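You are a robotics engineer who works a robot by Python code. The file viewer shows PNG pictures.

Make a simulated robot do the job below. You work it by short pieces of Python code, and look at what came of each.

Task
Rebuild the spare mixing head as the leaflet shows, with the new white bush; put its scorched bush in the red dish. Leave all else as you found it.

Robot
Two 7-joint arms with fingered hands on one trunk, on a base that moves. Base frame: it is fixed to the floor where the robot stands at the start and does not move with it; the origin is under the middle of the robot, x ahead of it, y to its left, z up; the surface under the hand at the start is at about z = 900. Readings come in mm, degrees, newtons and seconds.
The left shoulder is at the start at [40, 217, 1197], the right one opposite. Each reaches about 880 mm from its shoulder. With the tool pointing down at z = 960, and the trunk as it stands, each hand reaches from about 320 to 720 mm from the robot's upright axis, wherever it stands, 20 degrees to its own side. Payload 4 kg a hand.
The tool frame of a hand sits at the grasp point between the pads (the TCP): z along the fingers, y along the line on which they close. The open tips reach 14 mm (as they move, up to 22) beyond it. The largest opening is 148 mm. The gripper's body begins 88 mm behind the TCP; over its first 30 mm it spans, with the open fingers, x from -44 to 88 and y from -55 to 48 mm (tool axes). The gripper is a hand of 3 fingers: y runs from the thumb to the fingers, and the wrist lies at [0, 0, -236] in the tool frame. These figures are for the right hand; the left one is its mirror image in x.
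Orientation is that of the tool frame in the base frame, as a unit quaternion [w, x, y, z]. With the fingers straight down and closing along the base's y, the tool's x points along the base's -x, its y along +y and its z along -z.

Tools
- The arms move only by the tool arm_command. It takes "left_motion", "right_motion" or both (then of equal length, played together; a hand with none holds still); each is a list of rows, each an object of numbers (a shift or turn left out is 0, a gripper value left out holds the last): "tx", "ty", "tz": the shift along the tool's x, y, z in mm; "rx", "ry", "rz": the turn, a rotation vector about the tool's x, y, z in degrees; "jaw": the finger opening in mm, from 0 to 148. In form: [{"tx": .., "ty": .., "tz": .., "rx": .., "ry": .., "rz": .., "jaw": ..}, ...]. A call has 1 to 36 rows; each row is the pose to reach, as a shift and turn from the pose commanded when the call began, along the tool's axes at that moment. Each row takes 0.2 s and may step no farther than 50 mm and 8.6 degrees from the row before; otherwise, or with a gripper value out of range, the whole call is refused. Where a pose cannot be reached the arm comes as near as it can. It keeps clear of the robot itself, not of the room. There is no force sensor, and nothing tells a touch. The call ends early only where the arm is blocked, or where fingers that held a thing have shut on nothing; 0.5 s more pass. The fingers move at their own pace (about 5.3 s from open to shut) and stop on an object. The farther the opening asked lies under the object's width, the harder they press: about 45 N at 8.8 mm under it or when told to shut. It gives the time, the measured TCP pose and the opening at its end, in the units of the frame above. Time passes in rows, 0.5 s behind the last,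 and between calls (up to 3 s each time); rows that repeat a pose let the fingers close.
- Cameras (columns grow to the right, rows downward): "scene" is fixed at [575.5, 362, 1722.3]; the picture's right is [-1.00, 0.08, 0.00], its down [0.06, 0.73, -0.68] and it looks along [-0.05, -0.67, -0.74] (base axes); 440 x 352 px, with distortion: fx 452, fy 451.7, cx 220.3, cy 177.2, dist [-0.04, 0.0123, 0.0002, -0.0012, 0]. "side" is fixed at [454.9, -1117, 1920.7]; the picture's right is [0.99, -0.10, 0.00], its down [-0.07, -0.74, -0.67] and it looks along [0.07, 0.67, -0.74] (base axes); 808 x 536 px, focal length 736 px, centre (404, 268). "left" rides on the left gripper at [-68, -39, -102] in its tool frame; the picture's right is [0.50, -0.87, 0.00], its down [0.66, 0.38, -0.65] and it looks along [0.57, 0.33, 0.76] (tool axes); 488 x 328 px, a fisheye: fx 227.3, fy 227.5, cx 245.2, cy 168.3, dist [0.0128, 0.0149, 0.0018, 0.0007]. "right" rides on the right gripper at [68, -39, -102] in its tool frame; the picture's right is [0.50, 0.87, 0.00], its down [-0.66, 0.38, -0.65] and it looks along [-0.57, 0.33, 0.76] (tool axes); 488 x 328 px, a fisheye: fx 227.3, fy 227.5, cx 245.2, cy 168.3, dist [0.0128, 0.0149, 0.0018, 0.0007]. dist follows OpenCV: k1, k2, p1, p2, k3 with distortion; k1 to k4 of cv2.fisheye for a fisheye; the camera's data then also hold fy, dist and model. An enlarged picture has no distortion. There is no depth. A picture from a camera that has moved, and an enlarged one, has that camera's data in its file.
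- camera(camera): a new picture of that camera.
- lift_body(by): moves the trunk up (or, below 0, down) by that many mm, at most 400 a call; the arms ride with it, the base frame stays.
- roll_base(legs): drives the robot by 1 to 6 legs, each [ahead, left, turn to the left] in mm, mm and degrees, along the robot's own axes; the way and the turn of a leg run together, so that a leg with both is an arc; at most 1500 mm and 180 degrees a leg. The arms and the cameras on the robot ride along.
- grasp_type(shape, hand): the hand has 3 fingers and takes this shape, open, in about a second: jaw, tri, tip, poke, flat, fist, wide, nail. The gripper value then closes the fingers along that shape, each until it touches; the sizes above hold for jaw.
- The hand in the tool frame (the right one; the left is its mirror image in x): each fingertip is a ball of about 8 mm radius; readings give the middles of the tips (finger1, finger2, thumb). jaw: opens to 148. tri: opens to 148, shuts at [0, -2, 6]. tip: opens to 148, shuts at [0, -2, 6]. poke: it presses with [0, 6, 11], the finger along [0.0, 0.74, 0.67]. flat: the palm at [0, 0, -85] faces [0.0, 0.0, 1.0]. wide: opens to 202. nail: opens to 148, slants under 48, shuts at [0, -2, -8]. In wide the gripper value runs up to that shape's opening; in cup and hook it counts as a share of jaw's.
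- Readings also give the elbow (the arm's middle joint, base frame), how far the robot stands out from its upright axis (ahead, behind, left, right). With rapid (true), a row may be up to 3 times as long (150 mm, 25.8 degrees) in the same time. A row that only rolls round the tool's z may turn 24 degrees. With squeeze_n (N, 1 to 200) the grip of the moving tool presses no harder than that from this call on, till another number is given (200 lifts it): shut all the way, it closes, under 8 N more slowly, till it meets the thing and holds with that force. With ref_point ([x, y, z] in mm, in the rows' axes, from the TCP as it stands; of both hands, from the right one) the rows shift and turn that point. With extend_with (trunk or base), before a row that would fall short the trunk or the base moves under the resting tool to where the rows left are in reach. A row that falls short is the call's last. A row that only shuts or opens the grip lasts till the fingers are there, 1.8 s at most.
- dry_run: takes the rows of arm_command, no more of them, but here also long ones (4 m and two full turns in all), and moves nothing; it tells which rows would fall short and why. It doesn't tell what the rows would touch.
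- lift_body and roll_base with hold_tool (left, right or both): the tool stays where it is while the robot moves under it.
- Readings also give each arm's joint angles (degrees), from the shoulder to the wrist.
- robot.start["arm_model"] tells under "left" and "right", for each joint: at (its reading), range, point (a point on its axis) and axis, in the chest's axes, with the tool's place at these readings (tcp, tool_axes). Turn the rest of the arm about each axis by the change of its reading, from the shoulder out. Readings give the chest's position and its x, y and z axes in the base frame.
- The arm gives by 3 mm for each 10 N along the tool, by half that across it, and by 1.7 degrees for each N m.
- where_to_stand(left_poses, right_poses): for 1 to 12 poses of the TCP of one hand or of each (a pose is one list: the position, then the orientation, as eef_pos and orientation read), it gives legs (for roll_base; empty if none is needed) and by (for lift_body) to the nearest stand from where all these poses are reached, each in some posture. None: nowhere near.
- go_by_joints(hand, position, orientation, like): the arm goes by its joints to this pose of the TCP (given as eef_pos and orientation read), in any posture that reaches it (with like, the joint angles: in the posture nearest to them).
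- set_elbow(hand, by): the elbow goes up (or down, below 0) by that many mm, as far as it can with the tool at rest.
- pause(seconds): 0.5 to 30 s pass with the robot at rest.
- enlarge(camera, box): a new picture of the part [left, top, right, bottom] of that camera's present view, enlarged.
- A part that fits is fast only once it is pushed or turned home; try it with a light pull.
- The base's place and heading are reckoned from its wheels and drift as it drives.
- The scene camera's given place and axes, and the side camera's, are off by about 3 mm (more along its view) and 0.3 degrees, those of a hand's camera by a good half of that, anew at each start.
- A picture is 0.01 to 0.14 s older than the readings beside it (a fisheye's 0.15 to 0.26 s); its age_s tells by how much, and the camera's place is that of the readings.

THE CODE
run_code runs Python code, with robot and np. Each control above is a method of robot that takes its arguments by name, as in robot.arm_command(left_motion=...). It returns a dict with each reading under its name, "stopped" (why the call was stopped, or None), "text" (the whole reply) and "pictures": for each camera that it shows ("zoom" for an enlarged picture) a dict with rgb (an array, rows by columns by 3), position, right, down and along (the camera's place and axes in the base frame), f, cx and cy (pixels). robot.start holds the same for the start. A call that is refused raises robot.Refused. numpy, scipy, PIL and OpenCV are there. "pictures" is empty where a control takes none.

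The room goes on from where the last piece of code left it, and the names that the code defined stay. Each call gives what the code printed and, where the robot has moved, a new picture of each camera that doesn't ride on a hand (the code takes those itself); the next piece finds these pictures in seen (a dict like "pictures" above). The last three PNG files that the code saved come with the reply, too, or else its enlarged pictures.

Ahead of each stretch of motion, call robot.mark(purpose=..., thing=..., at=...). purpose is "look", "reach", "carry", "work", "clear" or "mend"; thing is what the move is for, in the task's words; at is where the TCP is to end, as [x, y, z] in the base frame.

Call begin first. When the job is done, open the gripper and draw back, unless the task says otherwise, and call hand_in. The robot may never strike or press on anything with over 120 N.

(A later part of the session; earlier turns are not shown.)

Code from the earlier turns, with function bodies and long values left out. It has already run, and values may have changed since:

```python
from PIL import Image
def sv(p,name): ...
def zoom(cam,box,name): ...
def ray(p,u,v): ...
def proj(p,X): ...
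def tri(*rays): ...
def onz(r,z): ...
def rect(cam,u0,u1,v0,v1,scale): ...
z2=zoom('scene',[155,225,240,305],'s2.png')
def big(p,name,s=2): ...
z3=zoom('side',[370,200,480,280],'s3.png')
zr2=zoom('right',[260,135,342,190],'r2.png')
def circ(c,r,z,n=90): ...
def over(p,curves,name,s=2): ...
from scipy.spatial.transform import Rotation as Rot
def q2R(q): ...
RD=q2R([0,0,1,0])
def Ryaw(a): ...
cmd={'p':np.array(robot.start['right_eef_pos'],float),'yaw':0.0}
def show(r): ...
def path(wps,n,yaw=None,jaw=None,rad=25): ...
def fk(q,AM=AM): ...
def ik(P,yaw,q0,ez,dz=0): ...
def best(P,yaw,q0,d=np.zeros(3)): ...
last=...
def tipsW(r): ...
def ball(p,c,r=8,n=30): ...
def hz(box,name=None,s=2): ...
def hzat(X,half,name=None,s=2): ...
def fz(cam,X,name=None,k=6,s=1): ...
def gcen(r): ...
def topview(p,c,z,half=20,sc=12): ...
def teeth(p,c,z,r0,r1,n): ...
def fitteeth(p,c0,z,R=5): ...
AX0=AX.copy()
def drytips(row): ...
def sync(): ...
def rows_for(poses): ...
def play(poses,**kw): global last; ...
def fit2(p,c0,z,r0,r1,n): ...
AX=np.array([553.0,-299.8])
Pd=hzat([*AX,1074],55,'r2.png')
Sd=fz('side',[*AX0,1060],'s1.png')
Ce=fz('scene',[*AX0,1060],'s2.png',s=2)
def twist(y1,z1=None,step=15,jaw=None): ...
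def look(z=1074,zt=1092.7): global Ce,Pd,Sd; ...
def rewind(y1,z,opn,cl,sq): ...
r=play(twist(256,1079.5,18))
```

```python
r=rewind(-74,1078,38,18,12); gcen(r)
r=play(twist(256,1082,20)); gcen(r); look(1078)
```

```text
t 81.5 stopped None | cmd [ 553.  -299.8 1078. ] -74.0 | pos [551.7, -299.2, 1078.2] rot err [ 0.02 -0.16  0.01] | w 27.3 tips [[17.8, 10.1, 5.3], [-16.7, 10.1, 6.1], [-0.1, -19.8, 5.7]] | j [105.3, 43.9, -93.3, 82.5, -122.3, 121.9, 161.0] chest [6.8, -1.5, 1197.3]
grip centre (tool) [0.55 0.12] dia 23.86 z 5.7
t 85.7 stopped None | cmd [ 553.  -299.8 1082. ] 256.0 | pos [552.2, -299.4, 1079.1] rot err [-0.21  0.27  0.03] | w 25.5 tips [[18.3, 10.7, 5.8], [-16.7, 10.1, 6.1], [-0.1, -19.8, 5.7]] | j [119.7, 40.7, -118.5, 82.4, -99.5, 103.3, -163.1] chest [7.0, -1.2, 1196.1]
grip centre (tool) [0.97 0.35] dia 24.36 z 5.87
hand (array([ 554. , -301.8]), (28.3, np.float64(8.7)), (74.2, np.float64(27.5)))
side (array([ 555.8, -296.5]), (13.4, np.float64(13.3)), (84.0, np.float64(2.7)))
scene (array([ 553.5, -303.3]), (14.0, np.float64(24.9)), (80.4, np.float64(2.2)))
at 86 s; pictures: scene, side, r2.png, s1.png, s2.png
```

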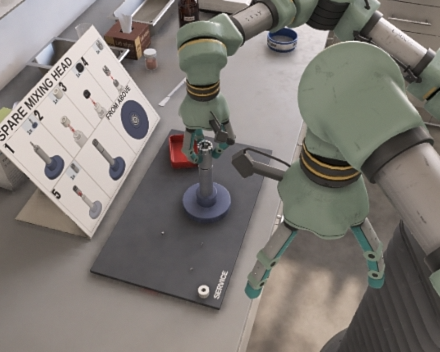

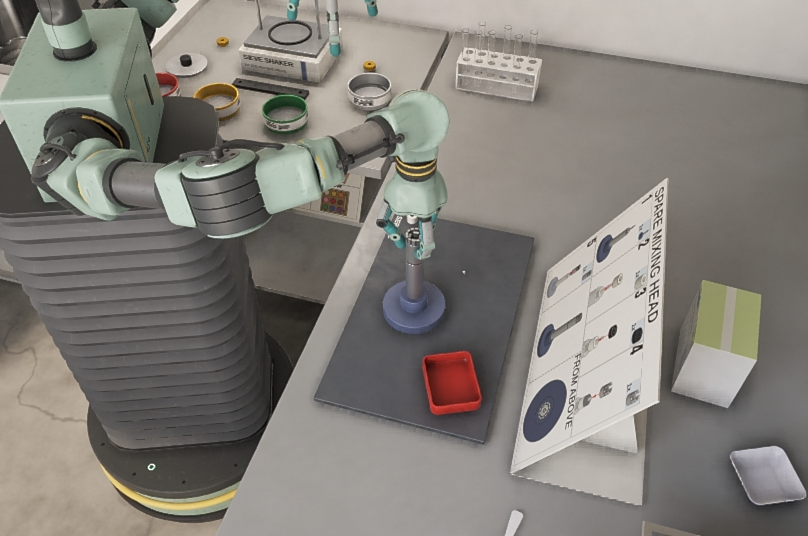

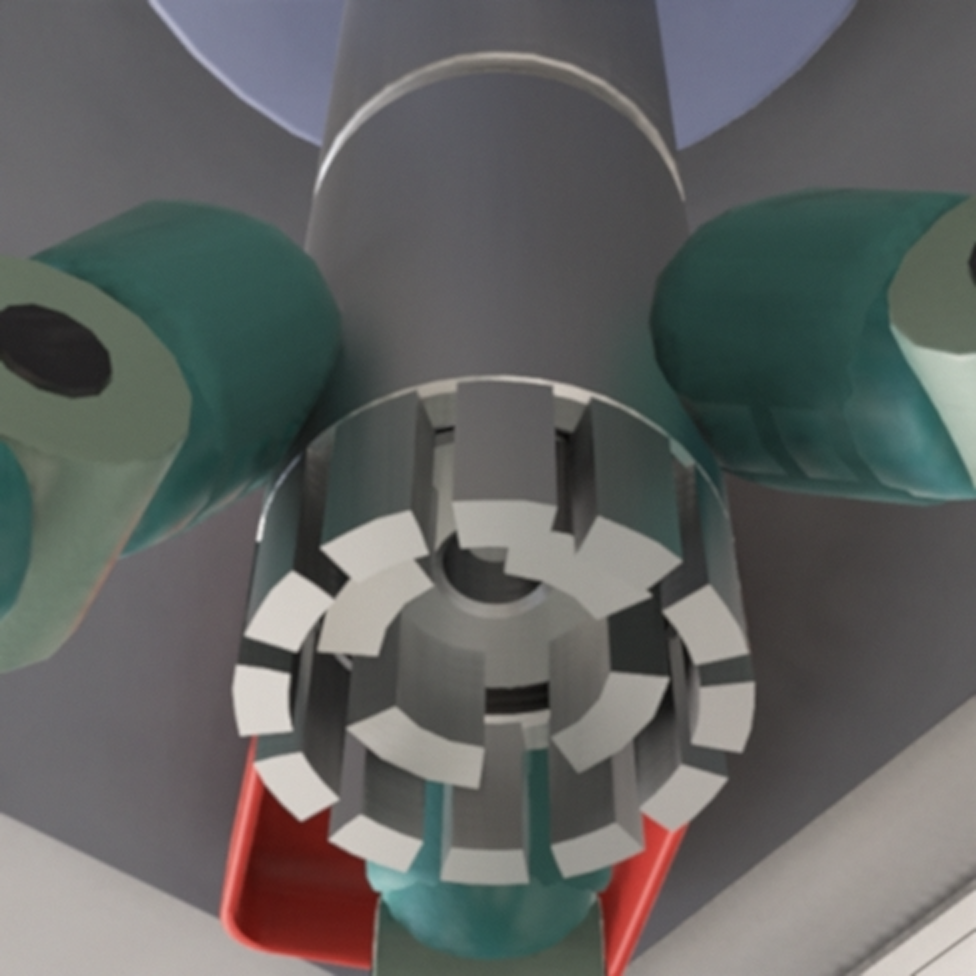

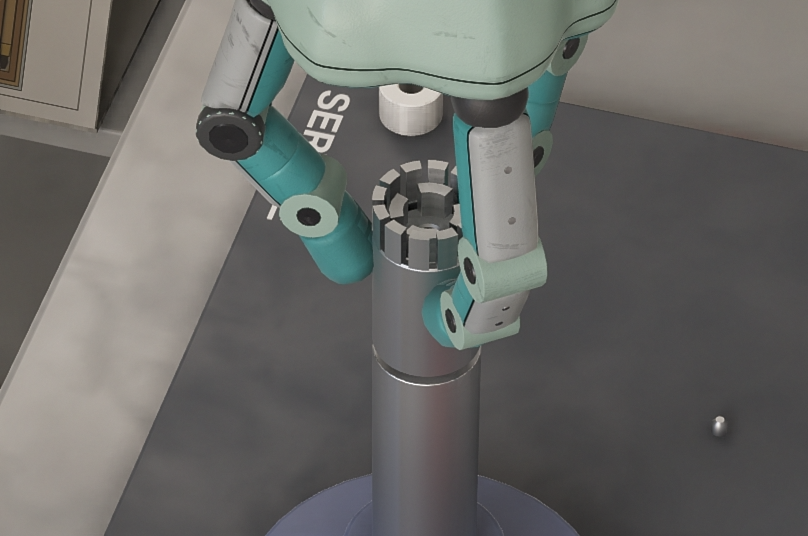

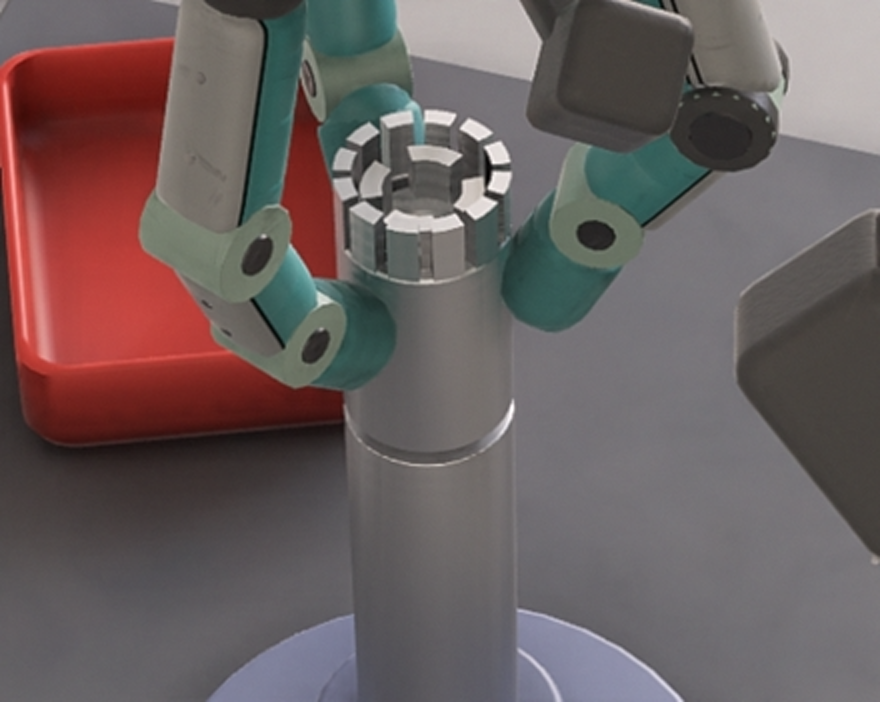

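```python
def height(c,n=12,r0=12.3,r1=14.7,z0=1090,z1=1112):
    p=fz('scene',[*AX0,1070]); b=max((teeth(p,[c[0]+dx,c[1]],z,r0,r1,n)[1],z,dx) for z in np.arange(z0,z1,.2) for dx in (-1,-.5,0,.5,1))
    return round(b[1],1),b[2],teeth(p,[c[0]+b[2],c[1]],b[1],r0,r1,n)
CS=[553.5,-300.5]
h=height(CS); print(h); zz=1078
for k in range(4,7):
    zz+=0.92
    r=rewind(-74,zz,38,18,12)
    r=play(twist(256,zz+4,20)); gcen(r)
    h2=height(CS); print('stroke',k,h2)
    d=h2[0]-h[0]; h=h2
    if not 0.4<d<1.6 or abs(h[1])>=1 or r['right_grip_width']<22: break
look(zz)
```

```text
(np.float64(1095.4), 0, (14.0, np.float64(25.3)))
t 90.8 stopped None | cmd [ 553.   -299.8  1078.92] -74.0 | pos [551.7, -298.4, 1079.1] rot err [-0.02  0.16  0.1 ] | w 25.5 tips [[17.5, 10.5, 6.0], [-17.5, 11.0, 5.6], [-0.3, -19.5, 6.4]] | j [105.6, 43.7, -93.6, 82.3, -122.0, 122.2, 160.8] chest [6.5, -1.1, 1196.0]
t 95.0 stopped None | cmd [ 553.   -299.8  1082.92] 256.0 | pos [552.6, -299.2, 1080.4] rot err [ 0.27  0.21 -0.06] | w 25.2 tips [[16.6, 10.2, 5.5], [-18.6, 10.7, 6.3], [-0.3, -19.5, 6.4]] | j [119.6, 40.8, -118.3, 82.1, -99.2, 103.2, -163.2] chest [6.5, -0.5, 1196.7]
grip centre (tool) [-1.14  0.64] dia 24.31 z 6.07
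stroke 4 (np.float64(1096.4), 0, (12.2, np.float64(26.3)))
t 100.3 stopped None | cmd [ 553.   -299.8  1079.84] -74.0 | pos [552.5, -300.3, 1080.2] rot err [0.16 0.02 0.1 ] | w 26.6 tips [[16.7, 10.3, 6.1], [-17.7, 10.1, 5.1], [0.0, -19.8, 4.7]] | j [105.5, 43.8, -93.4, 82.4, -122.1, 122.1, 160.8] chest [6.0, -0.4, 1197.1]
t 104.5 stopped None | cmd [ 553.   -299.8  1083.84] 256.0 | pos [552.0, -299.7, 1084.8] rot err [ 0.09  0.07 -0.13] | w 26.2 tips [[17.9, 10.0, 6.3], [-17.0, 9.8, 4.3], [-0.6, -19.6, 5.8]] | j [119.8, 40.6, -118.3, 81.9, -99.3, 103.5, -163.4] chest [5.2, -1.9, 1196.8]
grip centre (tool) [0.51 0.29] dia 23.84 z 5.47
stroke 5 (np.float64(1099.2), -0.5, (12.8, np.float64(26.2)))
hand (array([ 554. , -302.8]), (28.0, np.float64(6.2)), (73.4, np.float64(12.1)))
side (array([ 555.8, -300.5]), (4.8, np.float64(4.6)), (77.4, np.float64(17.6)))
scene (array([ 552.5, -303.8]), (27.4, np.float64(12.2)), (62.3, np.float64(3.3)))
at 105 s; pictures: scene, side, r2.png, s1.png, s2.png
```

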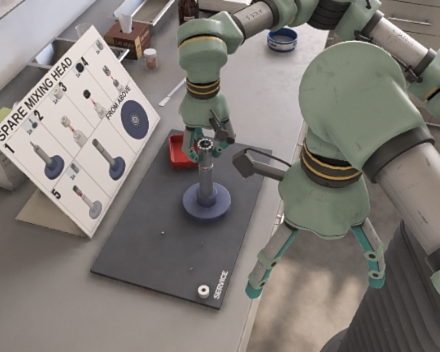

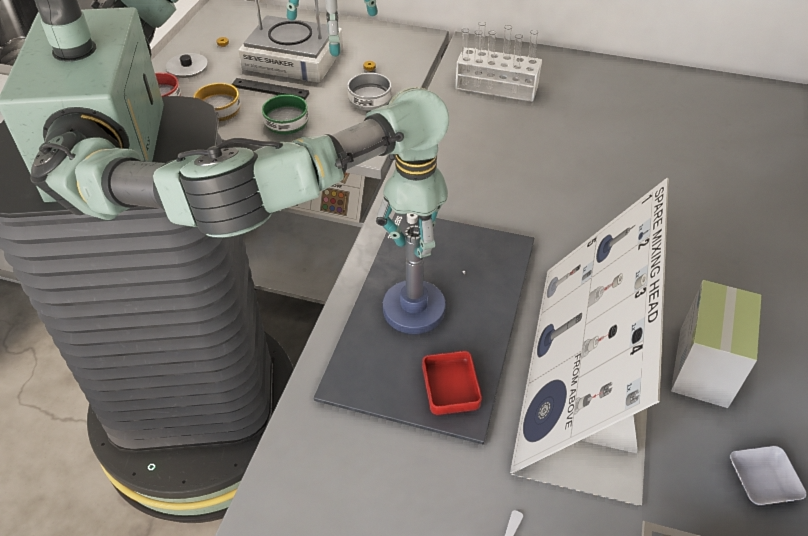

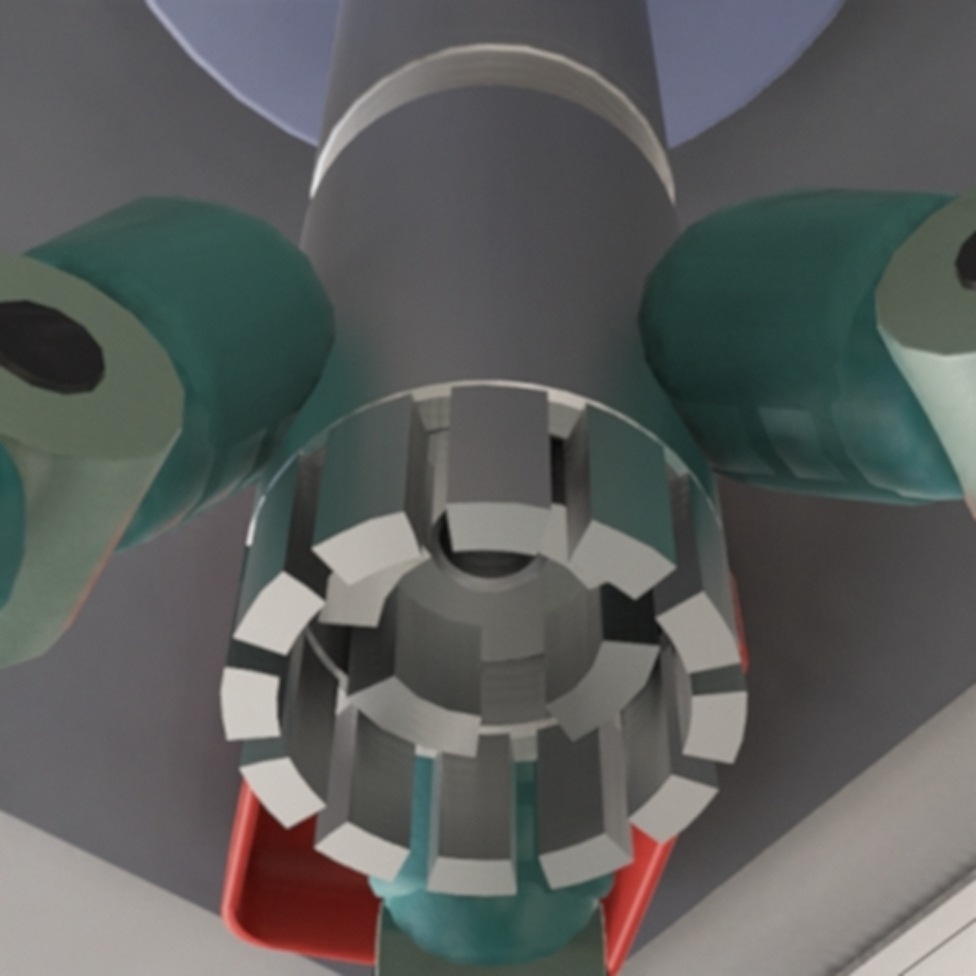

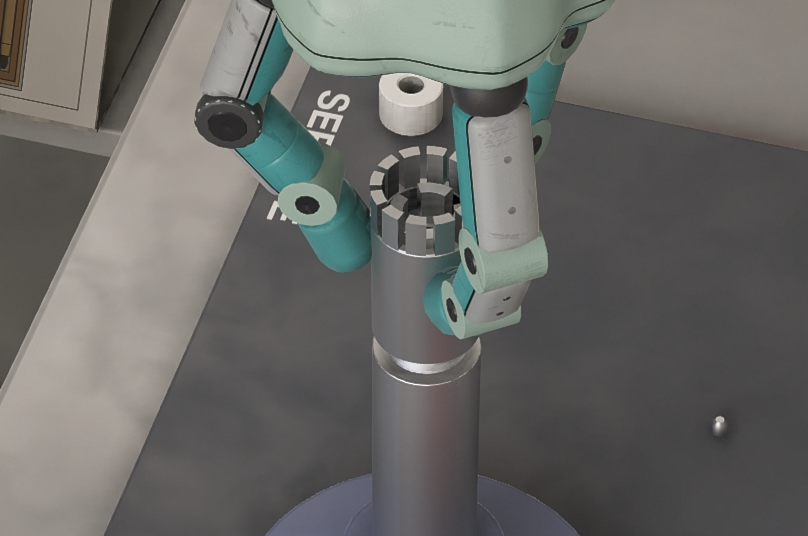

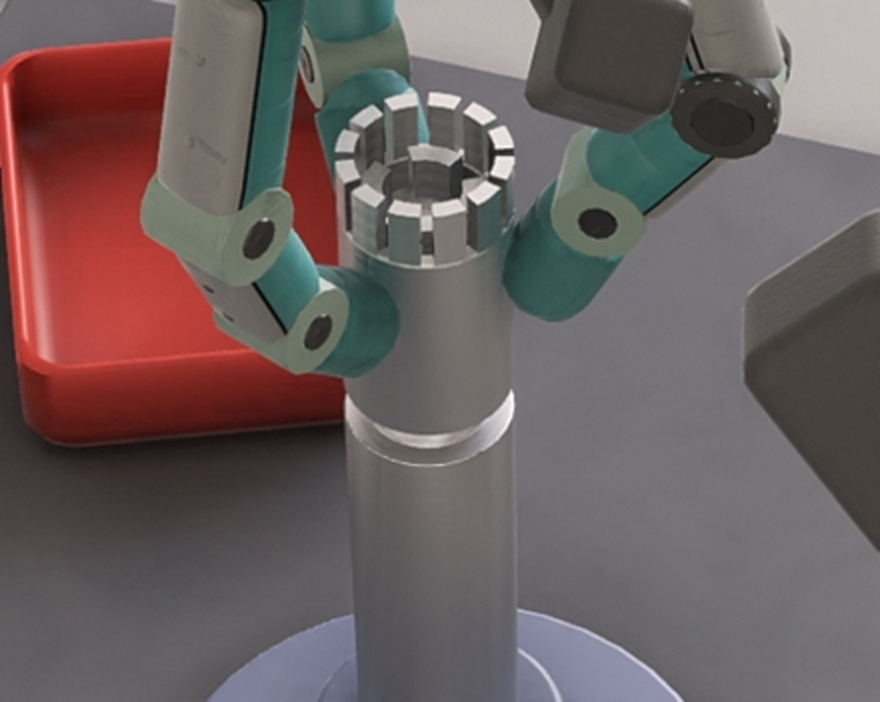

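```python
robot.mark(purpose='carry',thing='outer sleeve (stator): lift it off and park it on a peg',at=[655,-223,946])
REF_stator_in=Pd
r=play(path([[*AX,1146]],12)); gcen(r)
REF_stator_up=hzat([*AX,1120],55,'r2.png')
S_up=fz('side',[*AX0,1085],'s1.png'); C_up=fz('scene',[*AX0,1090],'s2.png',s=2)
print('E corner',tri(ray(z2,330,200),ray(z3,192,259),ray(zr2,604/2,330/2)),tri(ray(z2,351,205),ray(z3,157,251),ray(zr2,652/2,303/2)))
```

```text
t 108.0 stopped None | cmd [ 553.  -299.8 1146. ] 256.0 | pos [551.3, -299.8, 1144.9] rot err [ 0.02  0.16 -0.13] | w 26.3 tips [[17.7, 9.3, 6.5], [-18.1, 9.6, 6.2], [-0.6, -19.1, 4.9]] | j [125.9, 38.0, -119.7, 76.3, -98.1, 111.2, -170.6] chest [5.2, -1.9, 1196.8]
grip centre (tool) [-0.27  0.78] dia 23.78 z 5.87
E corner (array([ 532.77, -120.2 ,  909.39]), [1.07, 2.87, 2.43]) (array([ 523.11, -116.57,  909.81]), [0.97, 2.71, 2.31])
at 108 s; pictures: scene, side, r2.png, s1.png, s2.png
```

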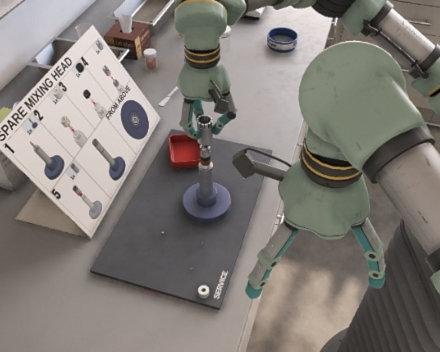

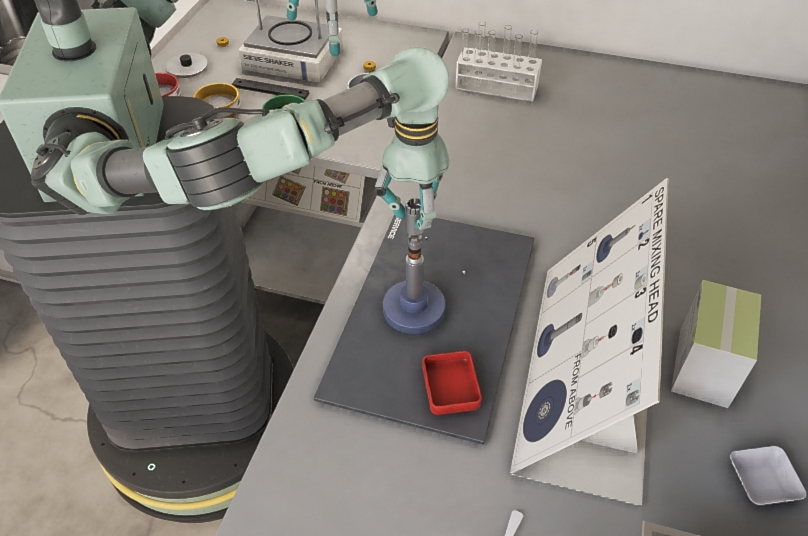

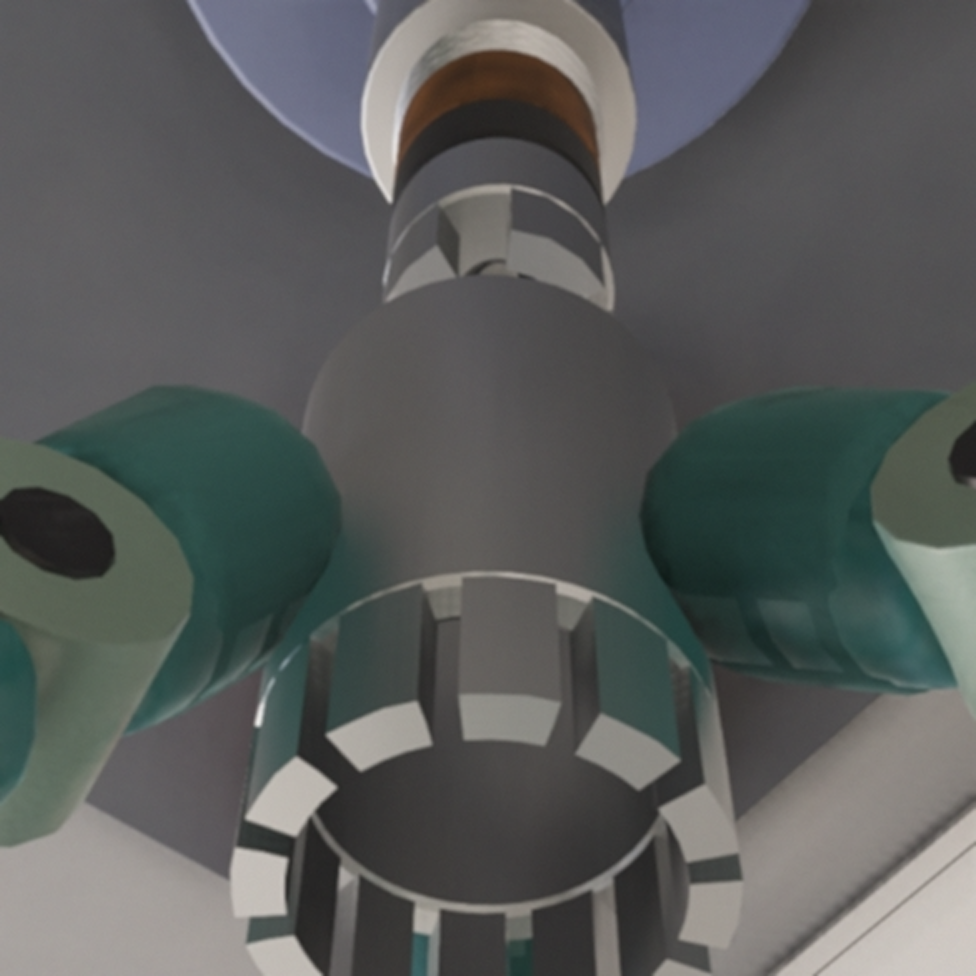

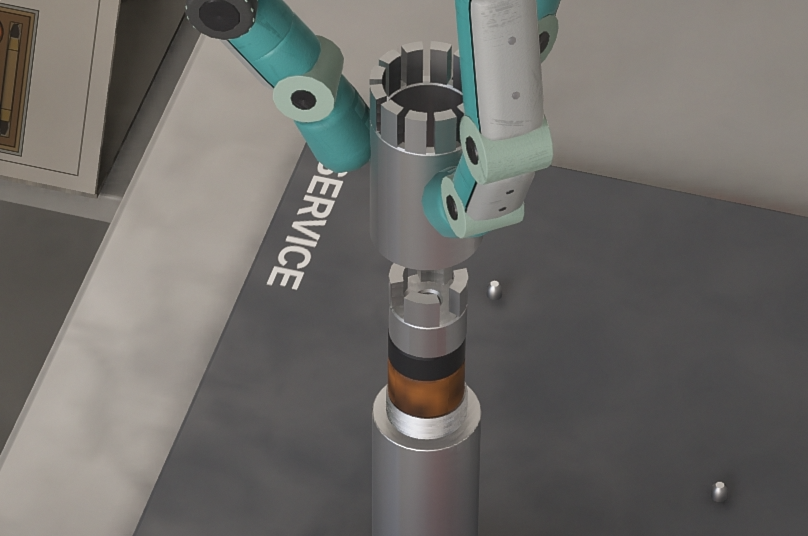

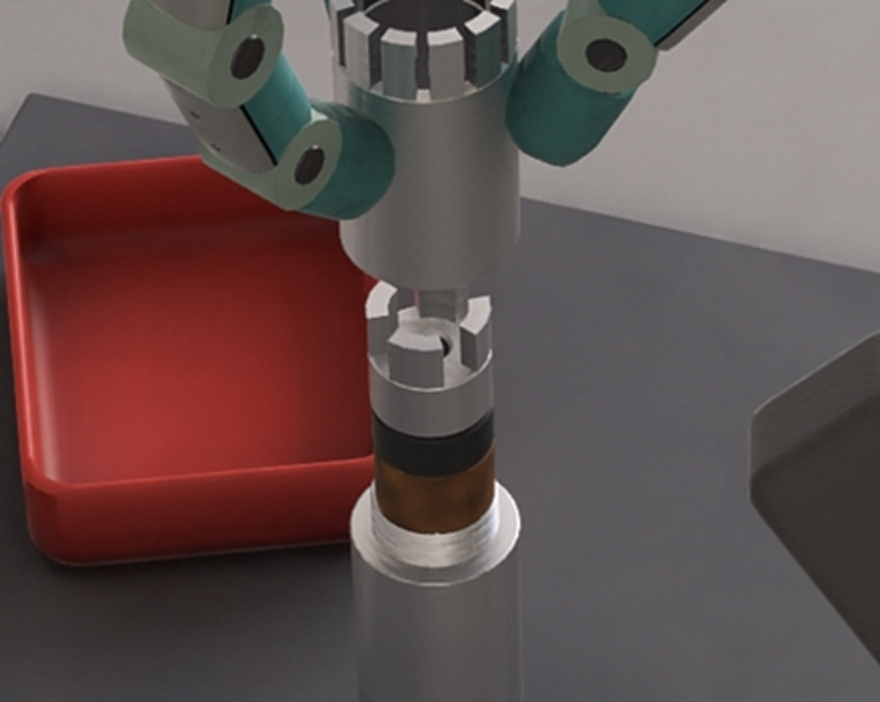

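```python
PB=np.array([654.6,-222.6])
ps=path([[*(AX+(PB-AX)*.95),1143],[*PB,958]],15,yaw=236,rad=55)
print(robot.dry_run(right_motion=rows_for(ps))['text'])
r=play(ps); gcen(r)
Pp=hzat([*PB,930],55); over(Pp,[circ(PB,15,908),circ(PB,15,919),circ(PB,2,914),circ(PB,15,973.3)],'r2.png')
Sp=fz('side',[*PB,930]); over(Sp,[circ(PB+[2.8,.3],15,908),circ(PB+[2.8,.3],15,919),circ(PB+[2.8,.3],15,973.3)],'s1.png',1.5)
Cp=fz('scene',[*PB,930]); over(Cp,[circ(PB+[.5,-.7],15,908),circ(PB+[.5,-.7],15,919),circ(PB+[.5,-.7],15,973.3)],'s2.png',2);
```

```text
right hand would fall short: row 6, 7 (row 6: joint 7 at its end (1 is at the shoulder); short by 28.0 mm and 1.0 degrees; another posture of the arm reaches the last pose; with extend_with the robot looks for a place from which the rows are in reach)
right fingertips at the last pose, as now bent (base frame): [[672.0, -213.0, 952.0], [652.0, -242.0, 952.0], [637.0, -211.0, 953.0]]
t 109.6 stopped None | cmd [ 654.6 -222.6  958. ] 236.0 | pos [602.6, -262.0, 1144.2] rot err [ 0.27 -0.51 15.36] | w 26.2 tips [[17.7, 9.3, 6.5], [-18.1, 9.6, 6.2], [-0.6, -19.1, 4.9]] | j [122.2, 27.0, -122.0, 60.5, -93.6, 110.3, -171.4] chest [5.2, -2.0, 1196.5]
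t: 109.6
left_eef_pos: [446.8, 71.6, 1261.2]
left_orientation: [-0.002, 0.0, 1.0, 0.001]
left_grip_width: 148.0
left_shape: jaw
left_fingertips: [[-70.9, 41.2, 5.9], [71.5, 40.8, 6.3], [-0.2, -82.4, 5.8]]
left_joint angles: [128.1, 19.4, -91.6, 83.7, -102.8, 131.3, -69.5]
left_elbow: [322.8, 309.9, 1414.4]
right_eef_pos: [602.6, -262.0, 1144.2]
right_orientation: [0.0, 0.812, 0.583, 0.005]
right_grip_width: 26.2
right_shape: jaw
right_fingertips: [[17.7, 9.3, 6.5], [-18.1, 9.6, 6.2], [-0.6, -19.1, 4.9]]
right_joint angles: [122.2, 27.0, -122.0, 60.5, -93.6, 110.3, -171.4]
right_elbow: [334.1, -360.7, 1364.1]
right hand out of reach, approached as far as the arm can: row 5 (row 5: joint 7 at its end (1 is at the shoulder); short by 8.0 mm and 0.0 degrees)
right joints allow a turn about the tool's z of: [350.0, 0.0]
trunk travel left (down, up): [-368.0, 138.0]
robot x, y, heading: [-3.0, 3.9, -0.1]
stands out: [655.0, 276.0, 373.0, 440.0]
chest position: [5.2, -2.0, 1196.5]
chest axes: [[1.0, 0.0, -0.0048], [0.0, 1.0, 0.001], [0.0048, -0.001, 1.0]]
Traceback (most recent call last):
  File "code37", line 5, in <module>
    r=play(ps); gcen(r)
  File "code23", line 20, in play
    print(r['text']); raise RuntimeError('stopped')
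                      ^^^^^^^^^^^^^^^^^^^^^^^^^^^^^
RuntimeError: stopped
at 110 s; pictures: scene, side
```

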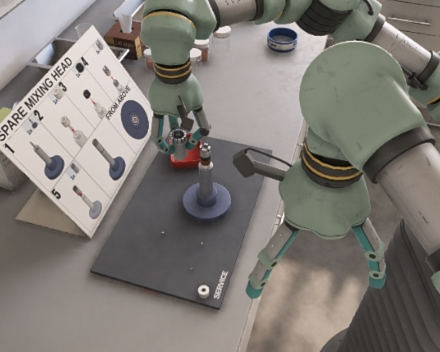

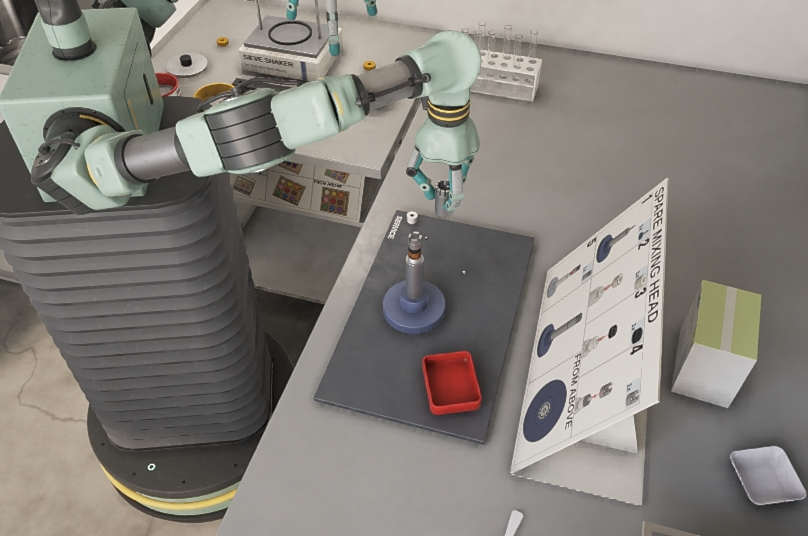

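```python
def resync():
    p,R,_=sync(); v=Rot.from_matrix(R@RD.T).as_euler('zyx',degrees=True)
    est=91.5-last['right_joint angles'][6]; y=v[0]+360*round((est-v[0])/360)
    cmd['p']=p; cmd['yaw']=float(y); cmd['R']=R; print('resync',p,y,v[1:])
def safe(ps,**kw):
    t=robot.dry_run(right_motion=rows_for(ps))['text']
    assert t.startswith('every row'),t
    return play(ps,**kw)
resync()
ps=path([[648,-227,1090],[*PB,958]],12,yaw=215,rad=55)
r=safe(ps); gcen(r)
Pp=hzat([*PB,930],55); over(Pp,[circ(PB,15,908),circ(PB,15,919),circ(PB,2,914),circ(PB,15,973.3)],'r2.png')
Sp=fz('side',[*PB,930]); over(Sp,[circ(PB+[2.8,.3],15,908),circ(PB+[2.8,.3],15,919),circ(PB+[2.8,.3],15,973.3)],'s1.png',1.5)
Cp=fz('scene',[*PB,930]); over(Cp,[circ(PB+[.5,-.7],15,908),circ(PB+[.5,-.7],15,919),circ(PB+[.5,-.7],15,973.3)],'s2.png',2);
```

```text
resync [ 603.21 -260.98 1144.73] 251.20777059999745 [-0.25  0.04]
t 113.2 stopped None | cmd [ 654.6 -222.6  958. ] 215.0 | pos [654.2, -222.1, 958.2] rot err [0.   0.   0.17] | w 26.2 tips [[17.7, 9.3, 6.5], [-18.1, 9.6, 6.2], [-0.6, -19.1, 4.9]] | j [100.0, 20.1, -117.7, 50.8, -94.8, 92.6, -126.9] chest [6.8, -0.3, 1196.2]
grip centre (tool) [-0.27  0.78] dia 23.78 z 5.87
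at 113 s; pictures: scene, side, r2.png, s1.png, s2.png
```

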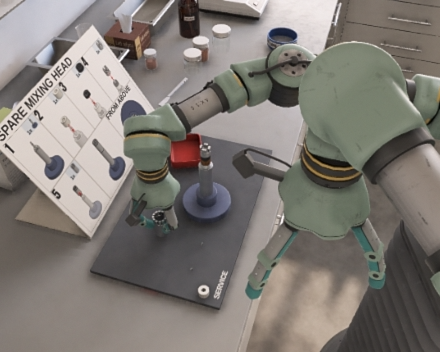

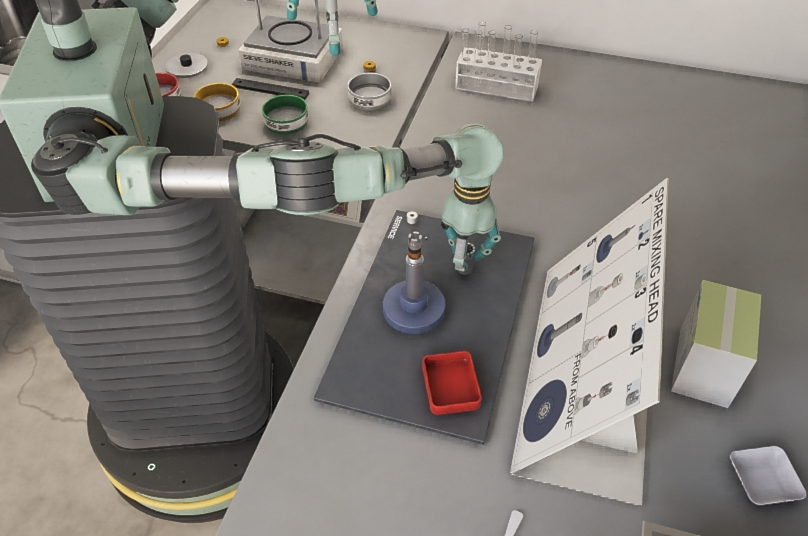

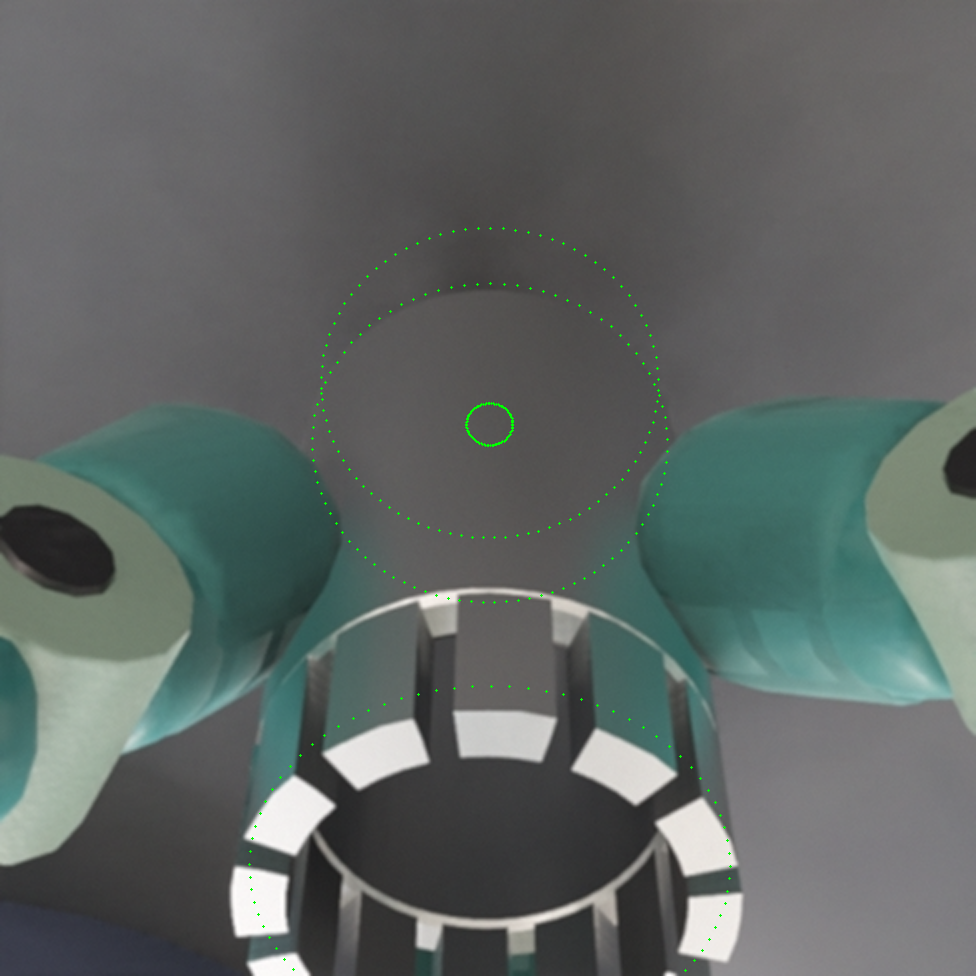

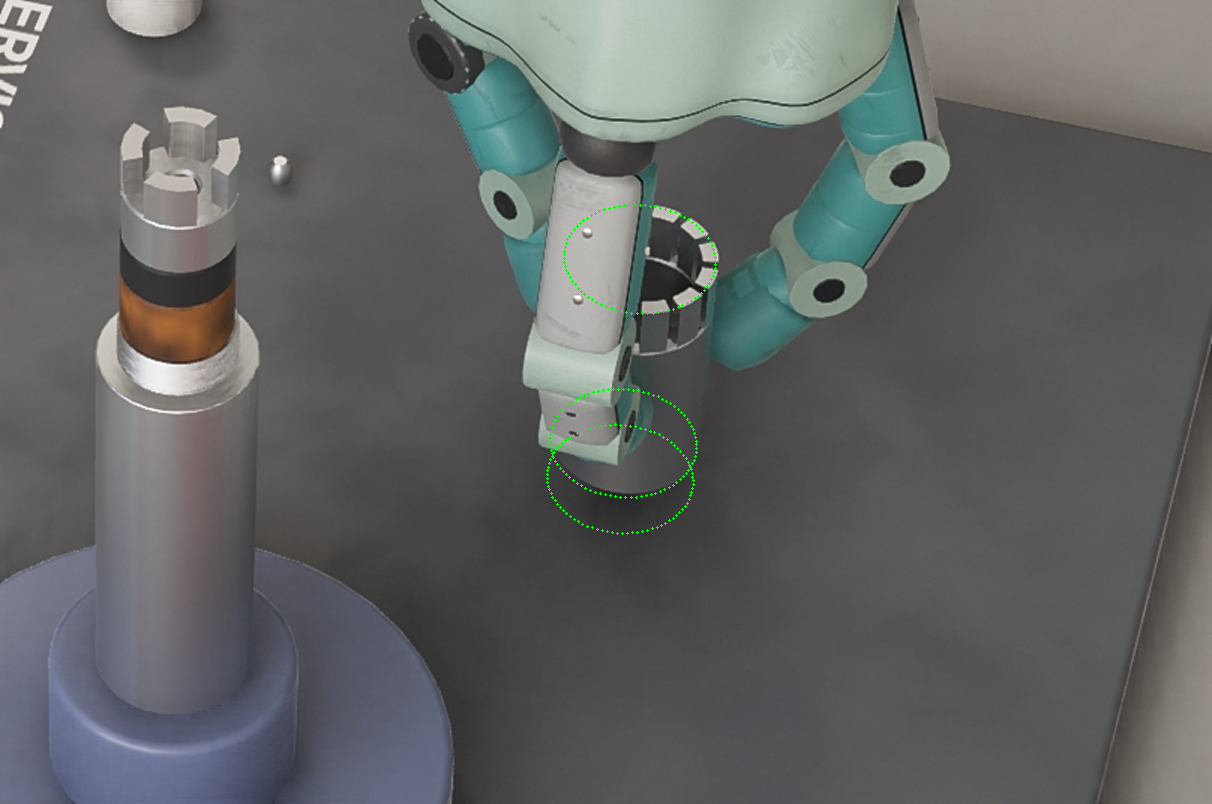

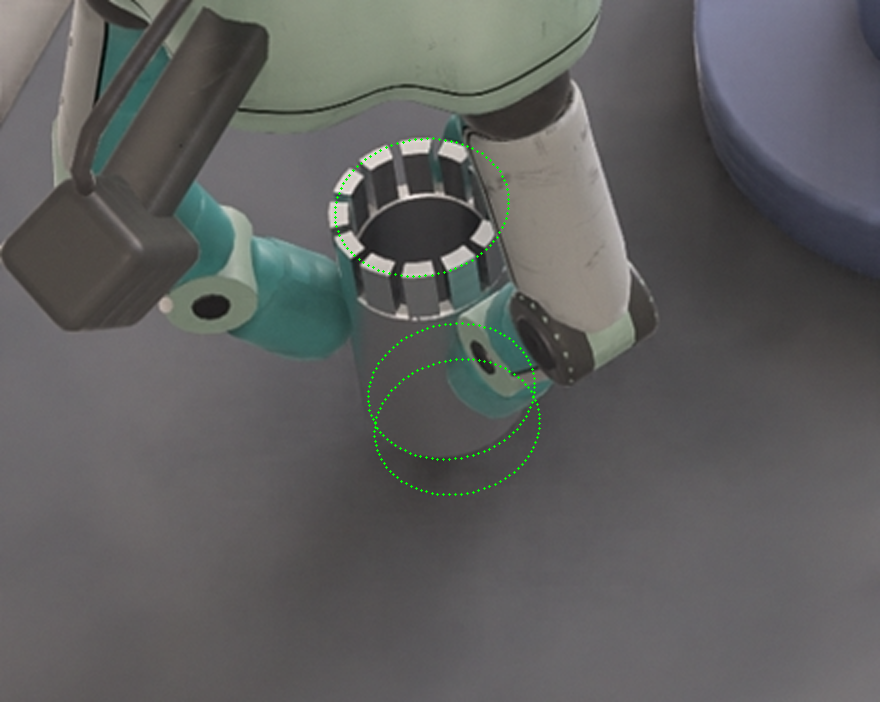

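```python
def fitz(p,c,z0,z1,n=12,r0=12.3,r1=14.7,dxs=np.arange(-2,2.1,.25)):
    b=max((teeth(p,[c[0]+dx,c[1]],z,r0,r1,n)[1],z,dx) for z in np.arange(z0,z1,.2) for dx in dxs); return np.round(b,2)
print(fitz(Cp,PB+[.5,-.7],968,978))
r=play(path([[*PB,946]],4)); gcen(r)
Cp2=fz('scene',[*PB,930]); print(fitz(Cp2,PB+[.5,-.7],956,968))
Sk=fz('side',[*AX,1065]); Ck=fz('scene',[*AX,1065])
cs=lambda c:[circ(c,15,1038.3),circ(c,11,1047.3),circ(c,11,1061.5),circ(c,11,1070.5),circ(c,11,1081.5),circ(c,11,1092.7)]
def crop(im,c,h): return im[max(0,int(c[1]-h)):int(c[1]+h),max(0,int(c[0]-h)):int(c[0]+h)]
a=over(Sk,cs([555.7,-299.5]),None,4); b=over(Ck,cs([553.5,-300.5]),None,5)
Image.fromarray(np.hstack([crop(a,proj(Sk,[555.7,-299.5,1065])*4,500),crop(b,proj(Ck,[553.5,-300.5,1065])*5,500)])).save('t1.png')
```

```text
[ 26.3 973.2   1. ]
t 114.2 stopped None | cmd [ 654.6 -222.6  946. ] 215.0 | pos [654.9, -222.8, 947.0] rot err [0.   0.   0.17] | w 26.1 tips [[17.7, 9.3, 6.5], [-18.1, 9.6, 6.2], [-0.6, -19.1, 4.9]] | j [98.9, 20.0, -117.6, 50.4, -94.9, 91.6, -126.6] chest [6.8, -0.3, 1196.2]
grip centre (tool) [-0.27  0.78] dia 23.78 z 5.87
[ 26.9 962.6   1. ]
at 114 s; pictures: scene, side, t1.png
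```

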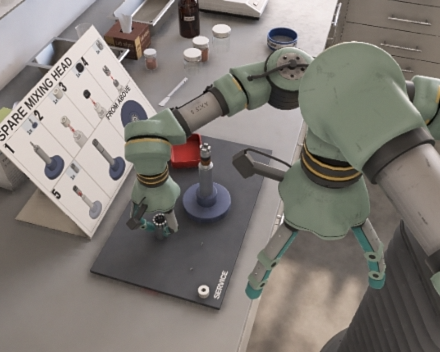

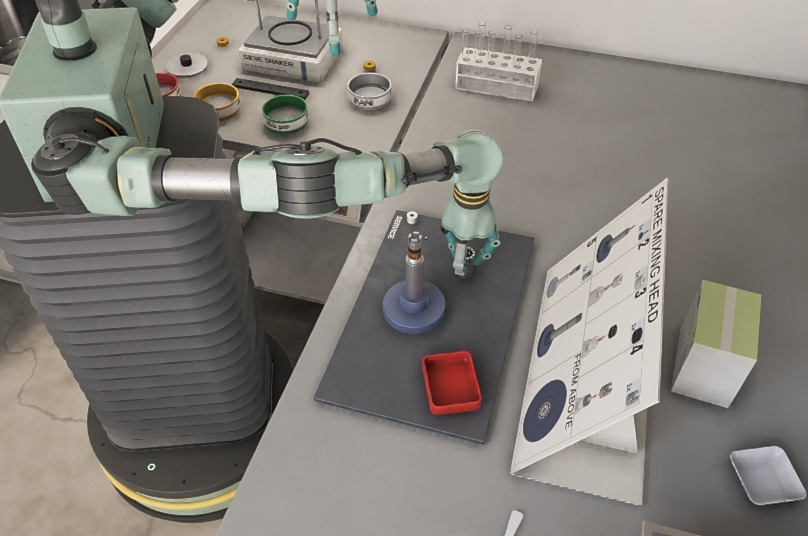

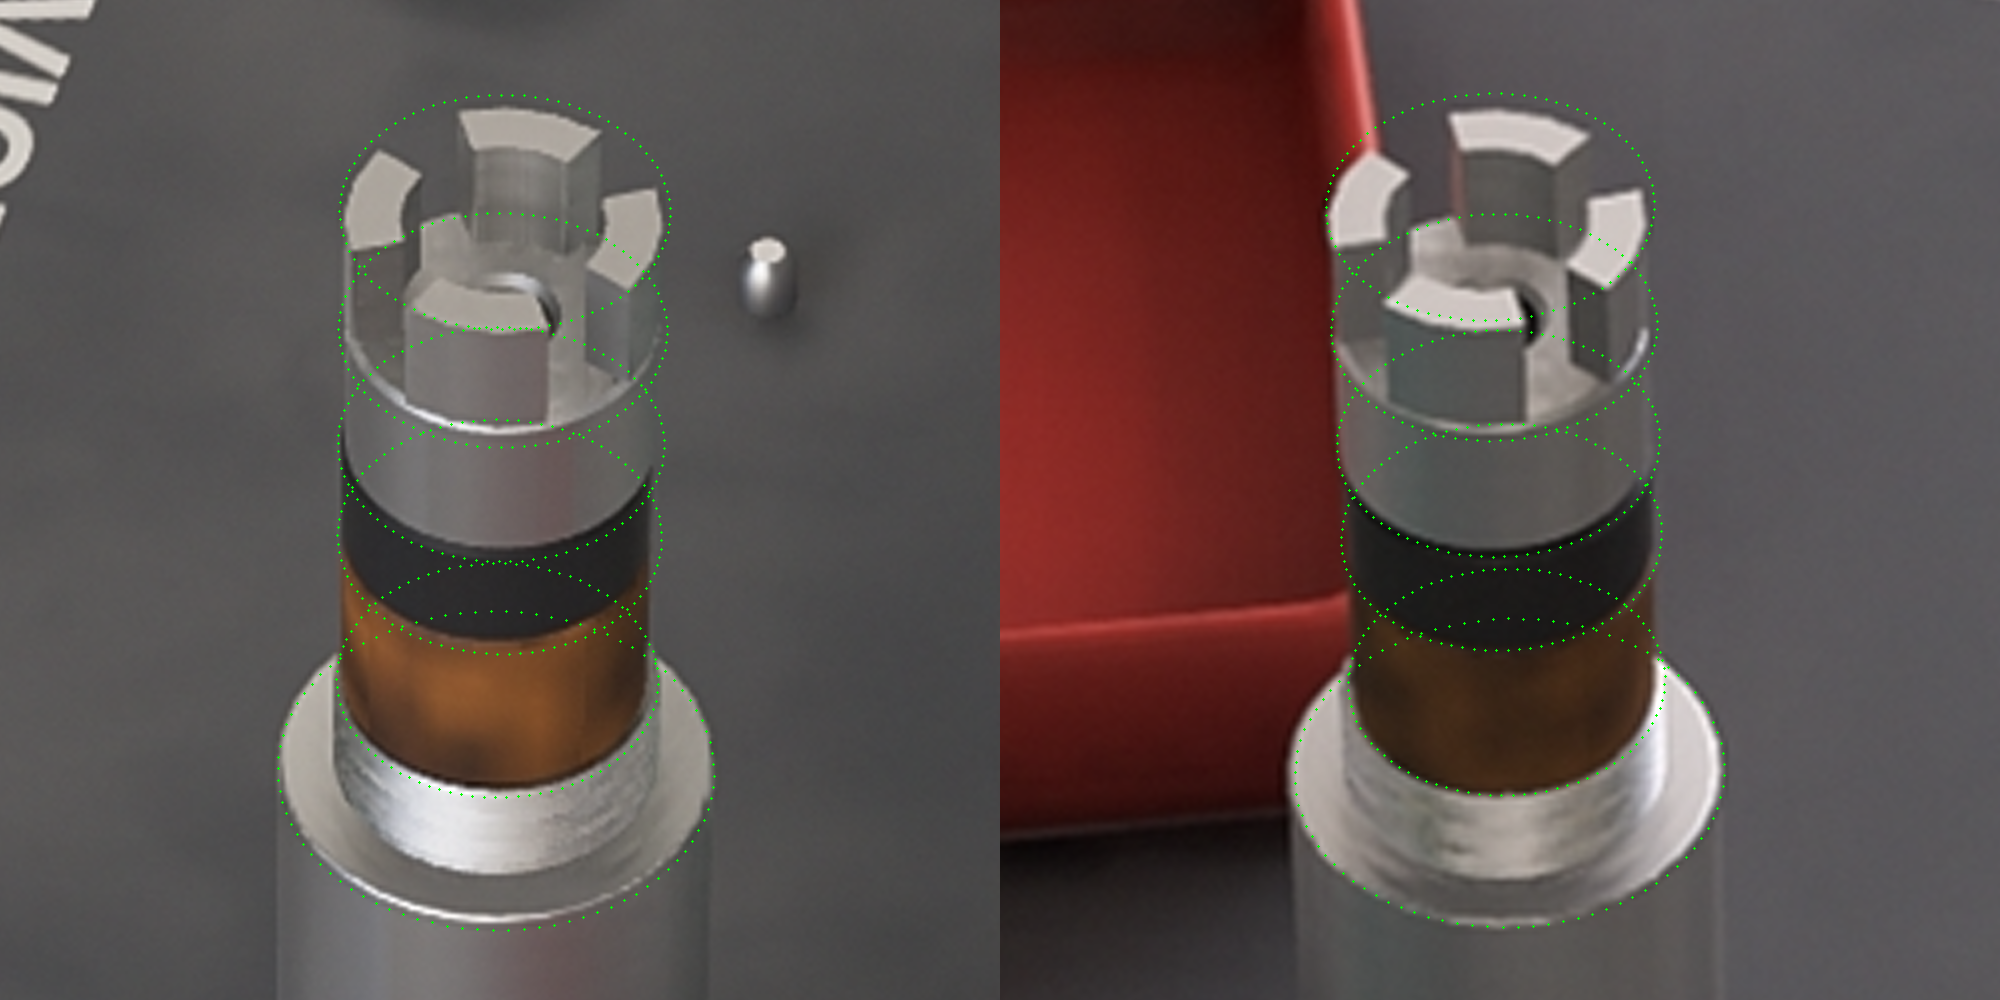

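```python
def turnpath(wps,n,yaw,jaw=None,rad=25):
    a=path(wps,n,jaw=jaw,rad=rad); y0=cmd['yaw']
    w=np.r_[.3,.7,np.ones(n-4),.7,.3]; u=np.cumsum(w)/w.sum()
    assert abs(yaw-y0)/w.sum()<8.55,abs(yaw-y0)/w.sum()
    return [(p,y0+(yaw-y0)*k,j) for (p,_,j),k in zip(a,u)]
robot.mark(purpose='clear',thing='outer sleeve (stator)',at=[*PB,946])
r=play([([*PB,946.5],215,42)]*2)
robot.mark(purpose='reach',thing='rotor of the spare mixing head',at=[*AX,1085])
ps=turnpath([[*PB,1010],[*(PB+(AX-PB)*.25),1135],[*AX,1135],[*AX,1085]],36,-70,jaw=42,rad=28)
ps=[(p,y,42 if i<14 else 34) for i,(p,y,j) in enumerate(ps)]
r=safe(ps); gcen(r)
Pa=hzat([*AX,1080],45); over(Pa,[circ(AX,10.5,1092.3),circ(AX,10.5,1071),circ(AX,15,1038.7)],'r2.png')
Sk=fz('side',[*AX,1065],'s1.png'); Cp=fz('scene',[*PB,930],'s2.png',s=2); print(fitz(Cp,PB+[.5,-.7],956,968))
```

```text
t 115.6 stopped None | cmd [ 654.6 -222.6  946.5] 215.0 | pos [654.7, -222.9, 947.4] rot err [0.   0.   0.17] | w 41.3 tips [[24.5, 14.3, 5.8], [-25.7, 14.1, 5.8], [-0.1, -28.0, 6.7]] | j [98.9, 20.0, -117.6, 50.4, -94.8, 91.6, -126.6] chest [6.6, -0.3, 1196.2]
t 124.1 stopped None | cmd [ 553.  -299.8 1085. ] -70.0 | pos [553.2, -301.0, 1086.0] rot err [ 0.13  0.19 -0.05] | w 34.4 tips [[21.1, 12.0, 5.1], [-21.3, 12.4, 5.5], [0.1, -25.5, 6.0]] | j [116.2, 41.9, -111.5, 81.5, -105.5, 109.0, 160.9] chest [5.9, -1.4, 1196.1]
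grip centre (tool) [-0.22 -0.69] dia 33.62 z 5.53
[ 35.3 962.6   1. ]
at 124 s; pictures: scene, side, r2.png, s1.png, s2.png
```

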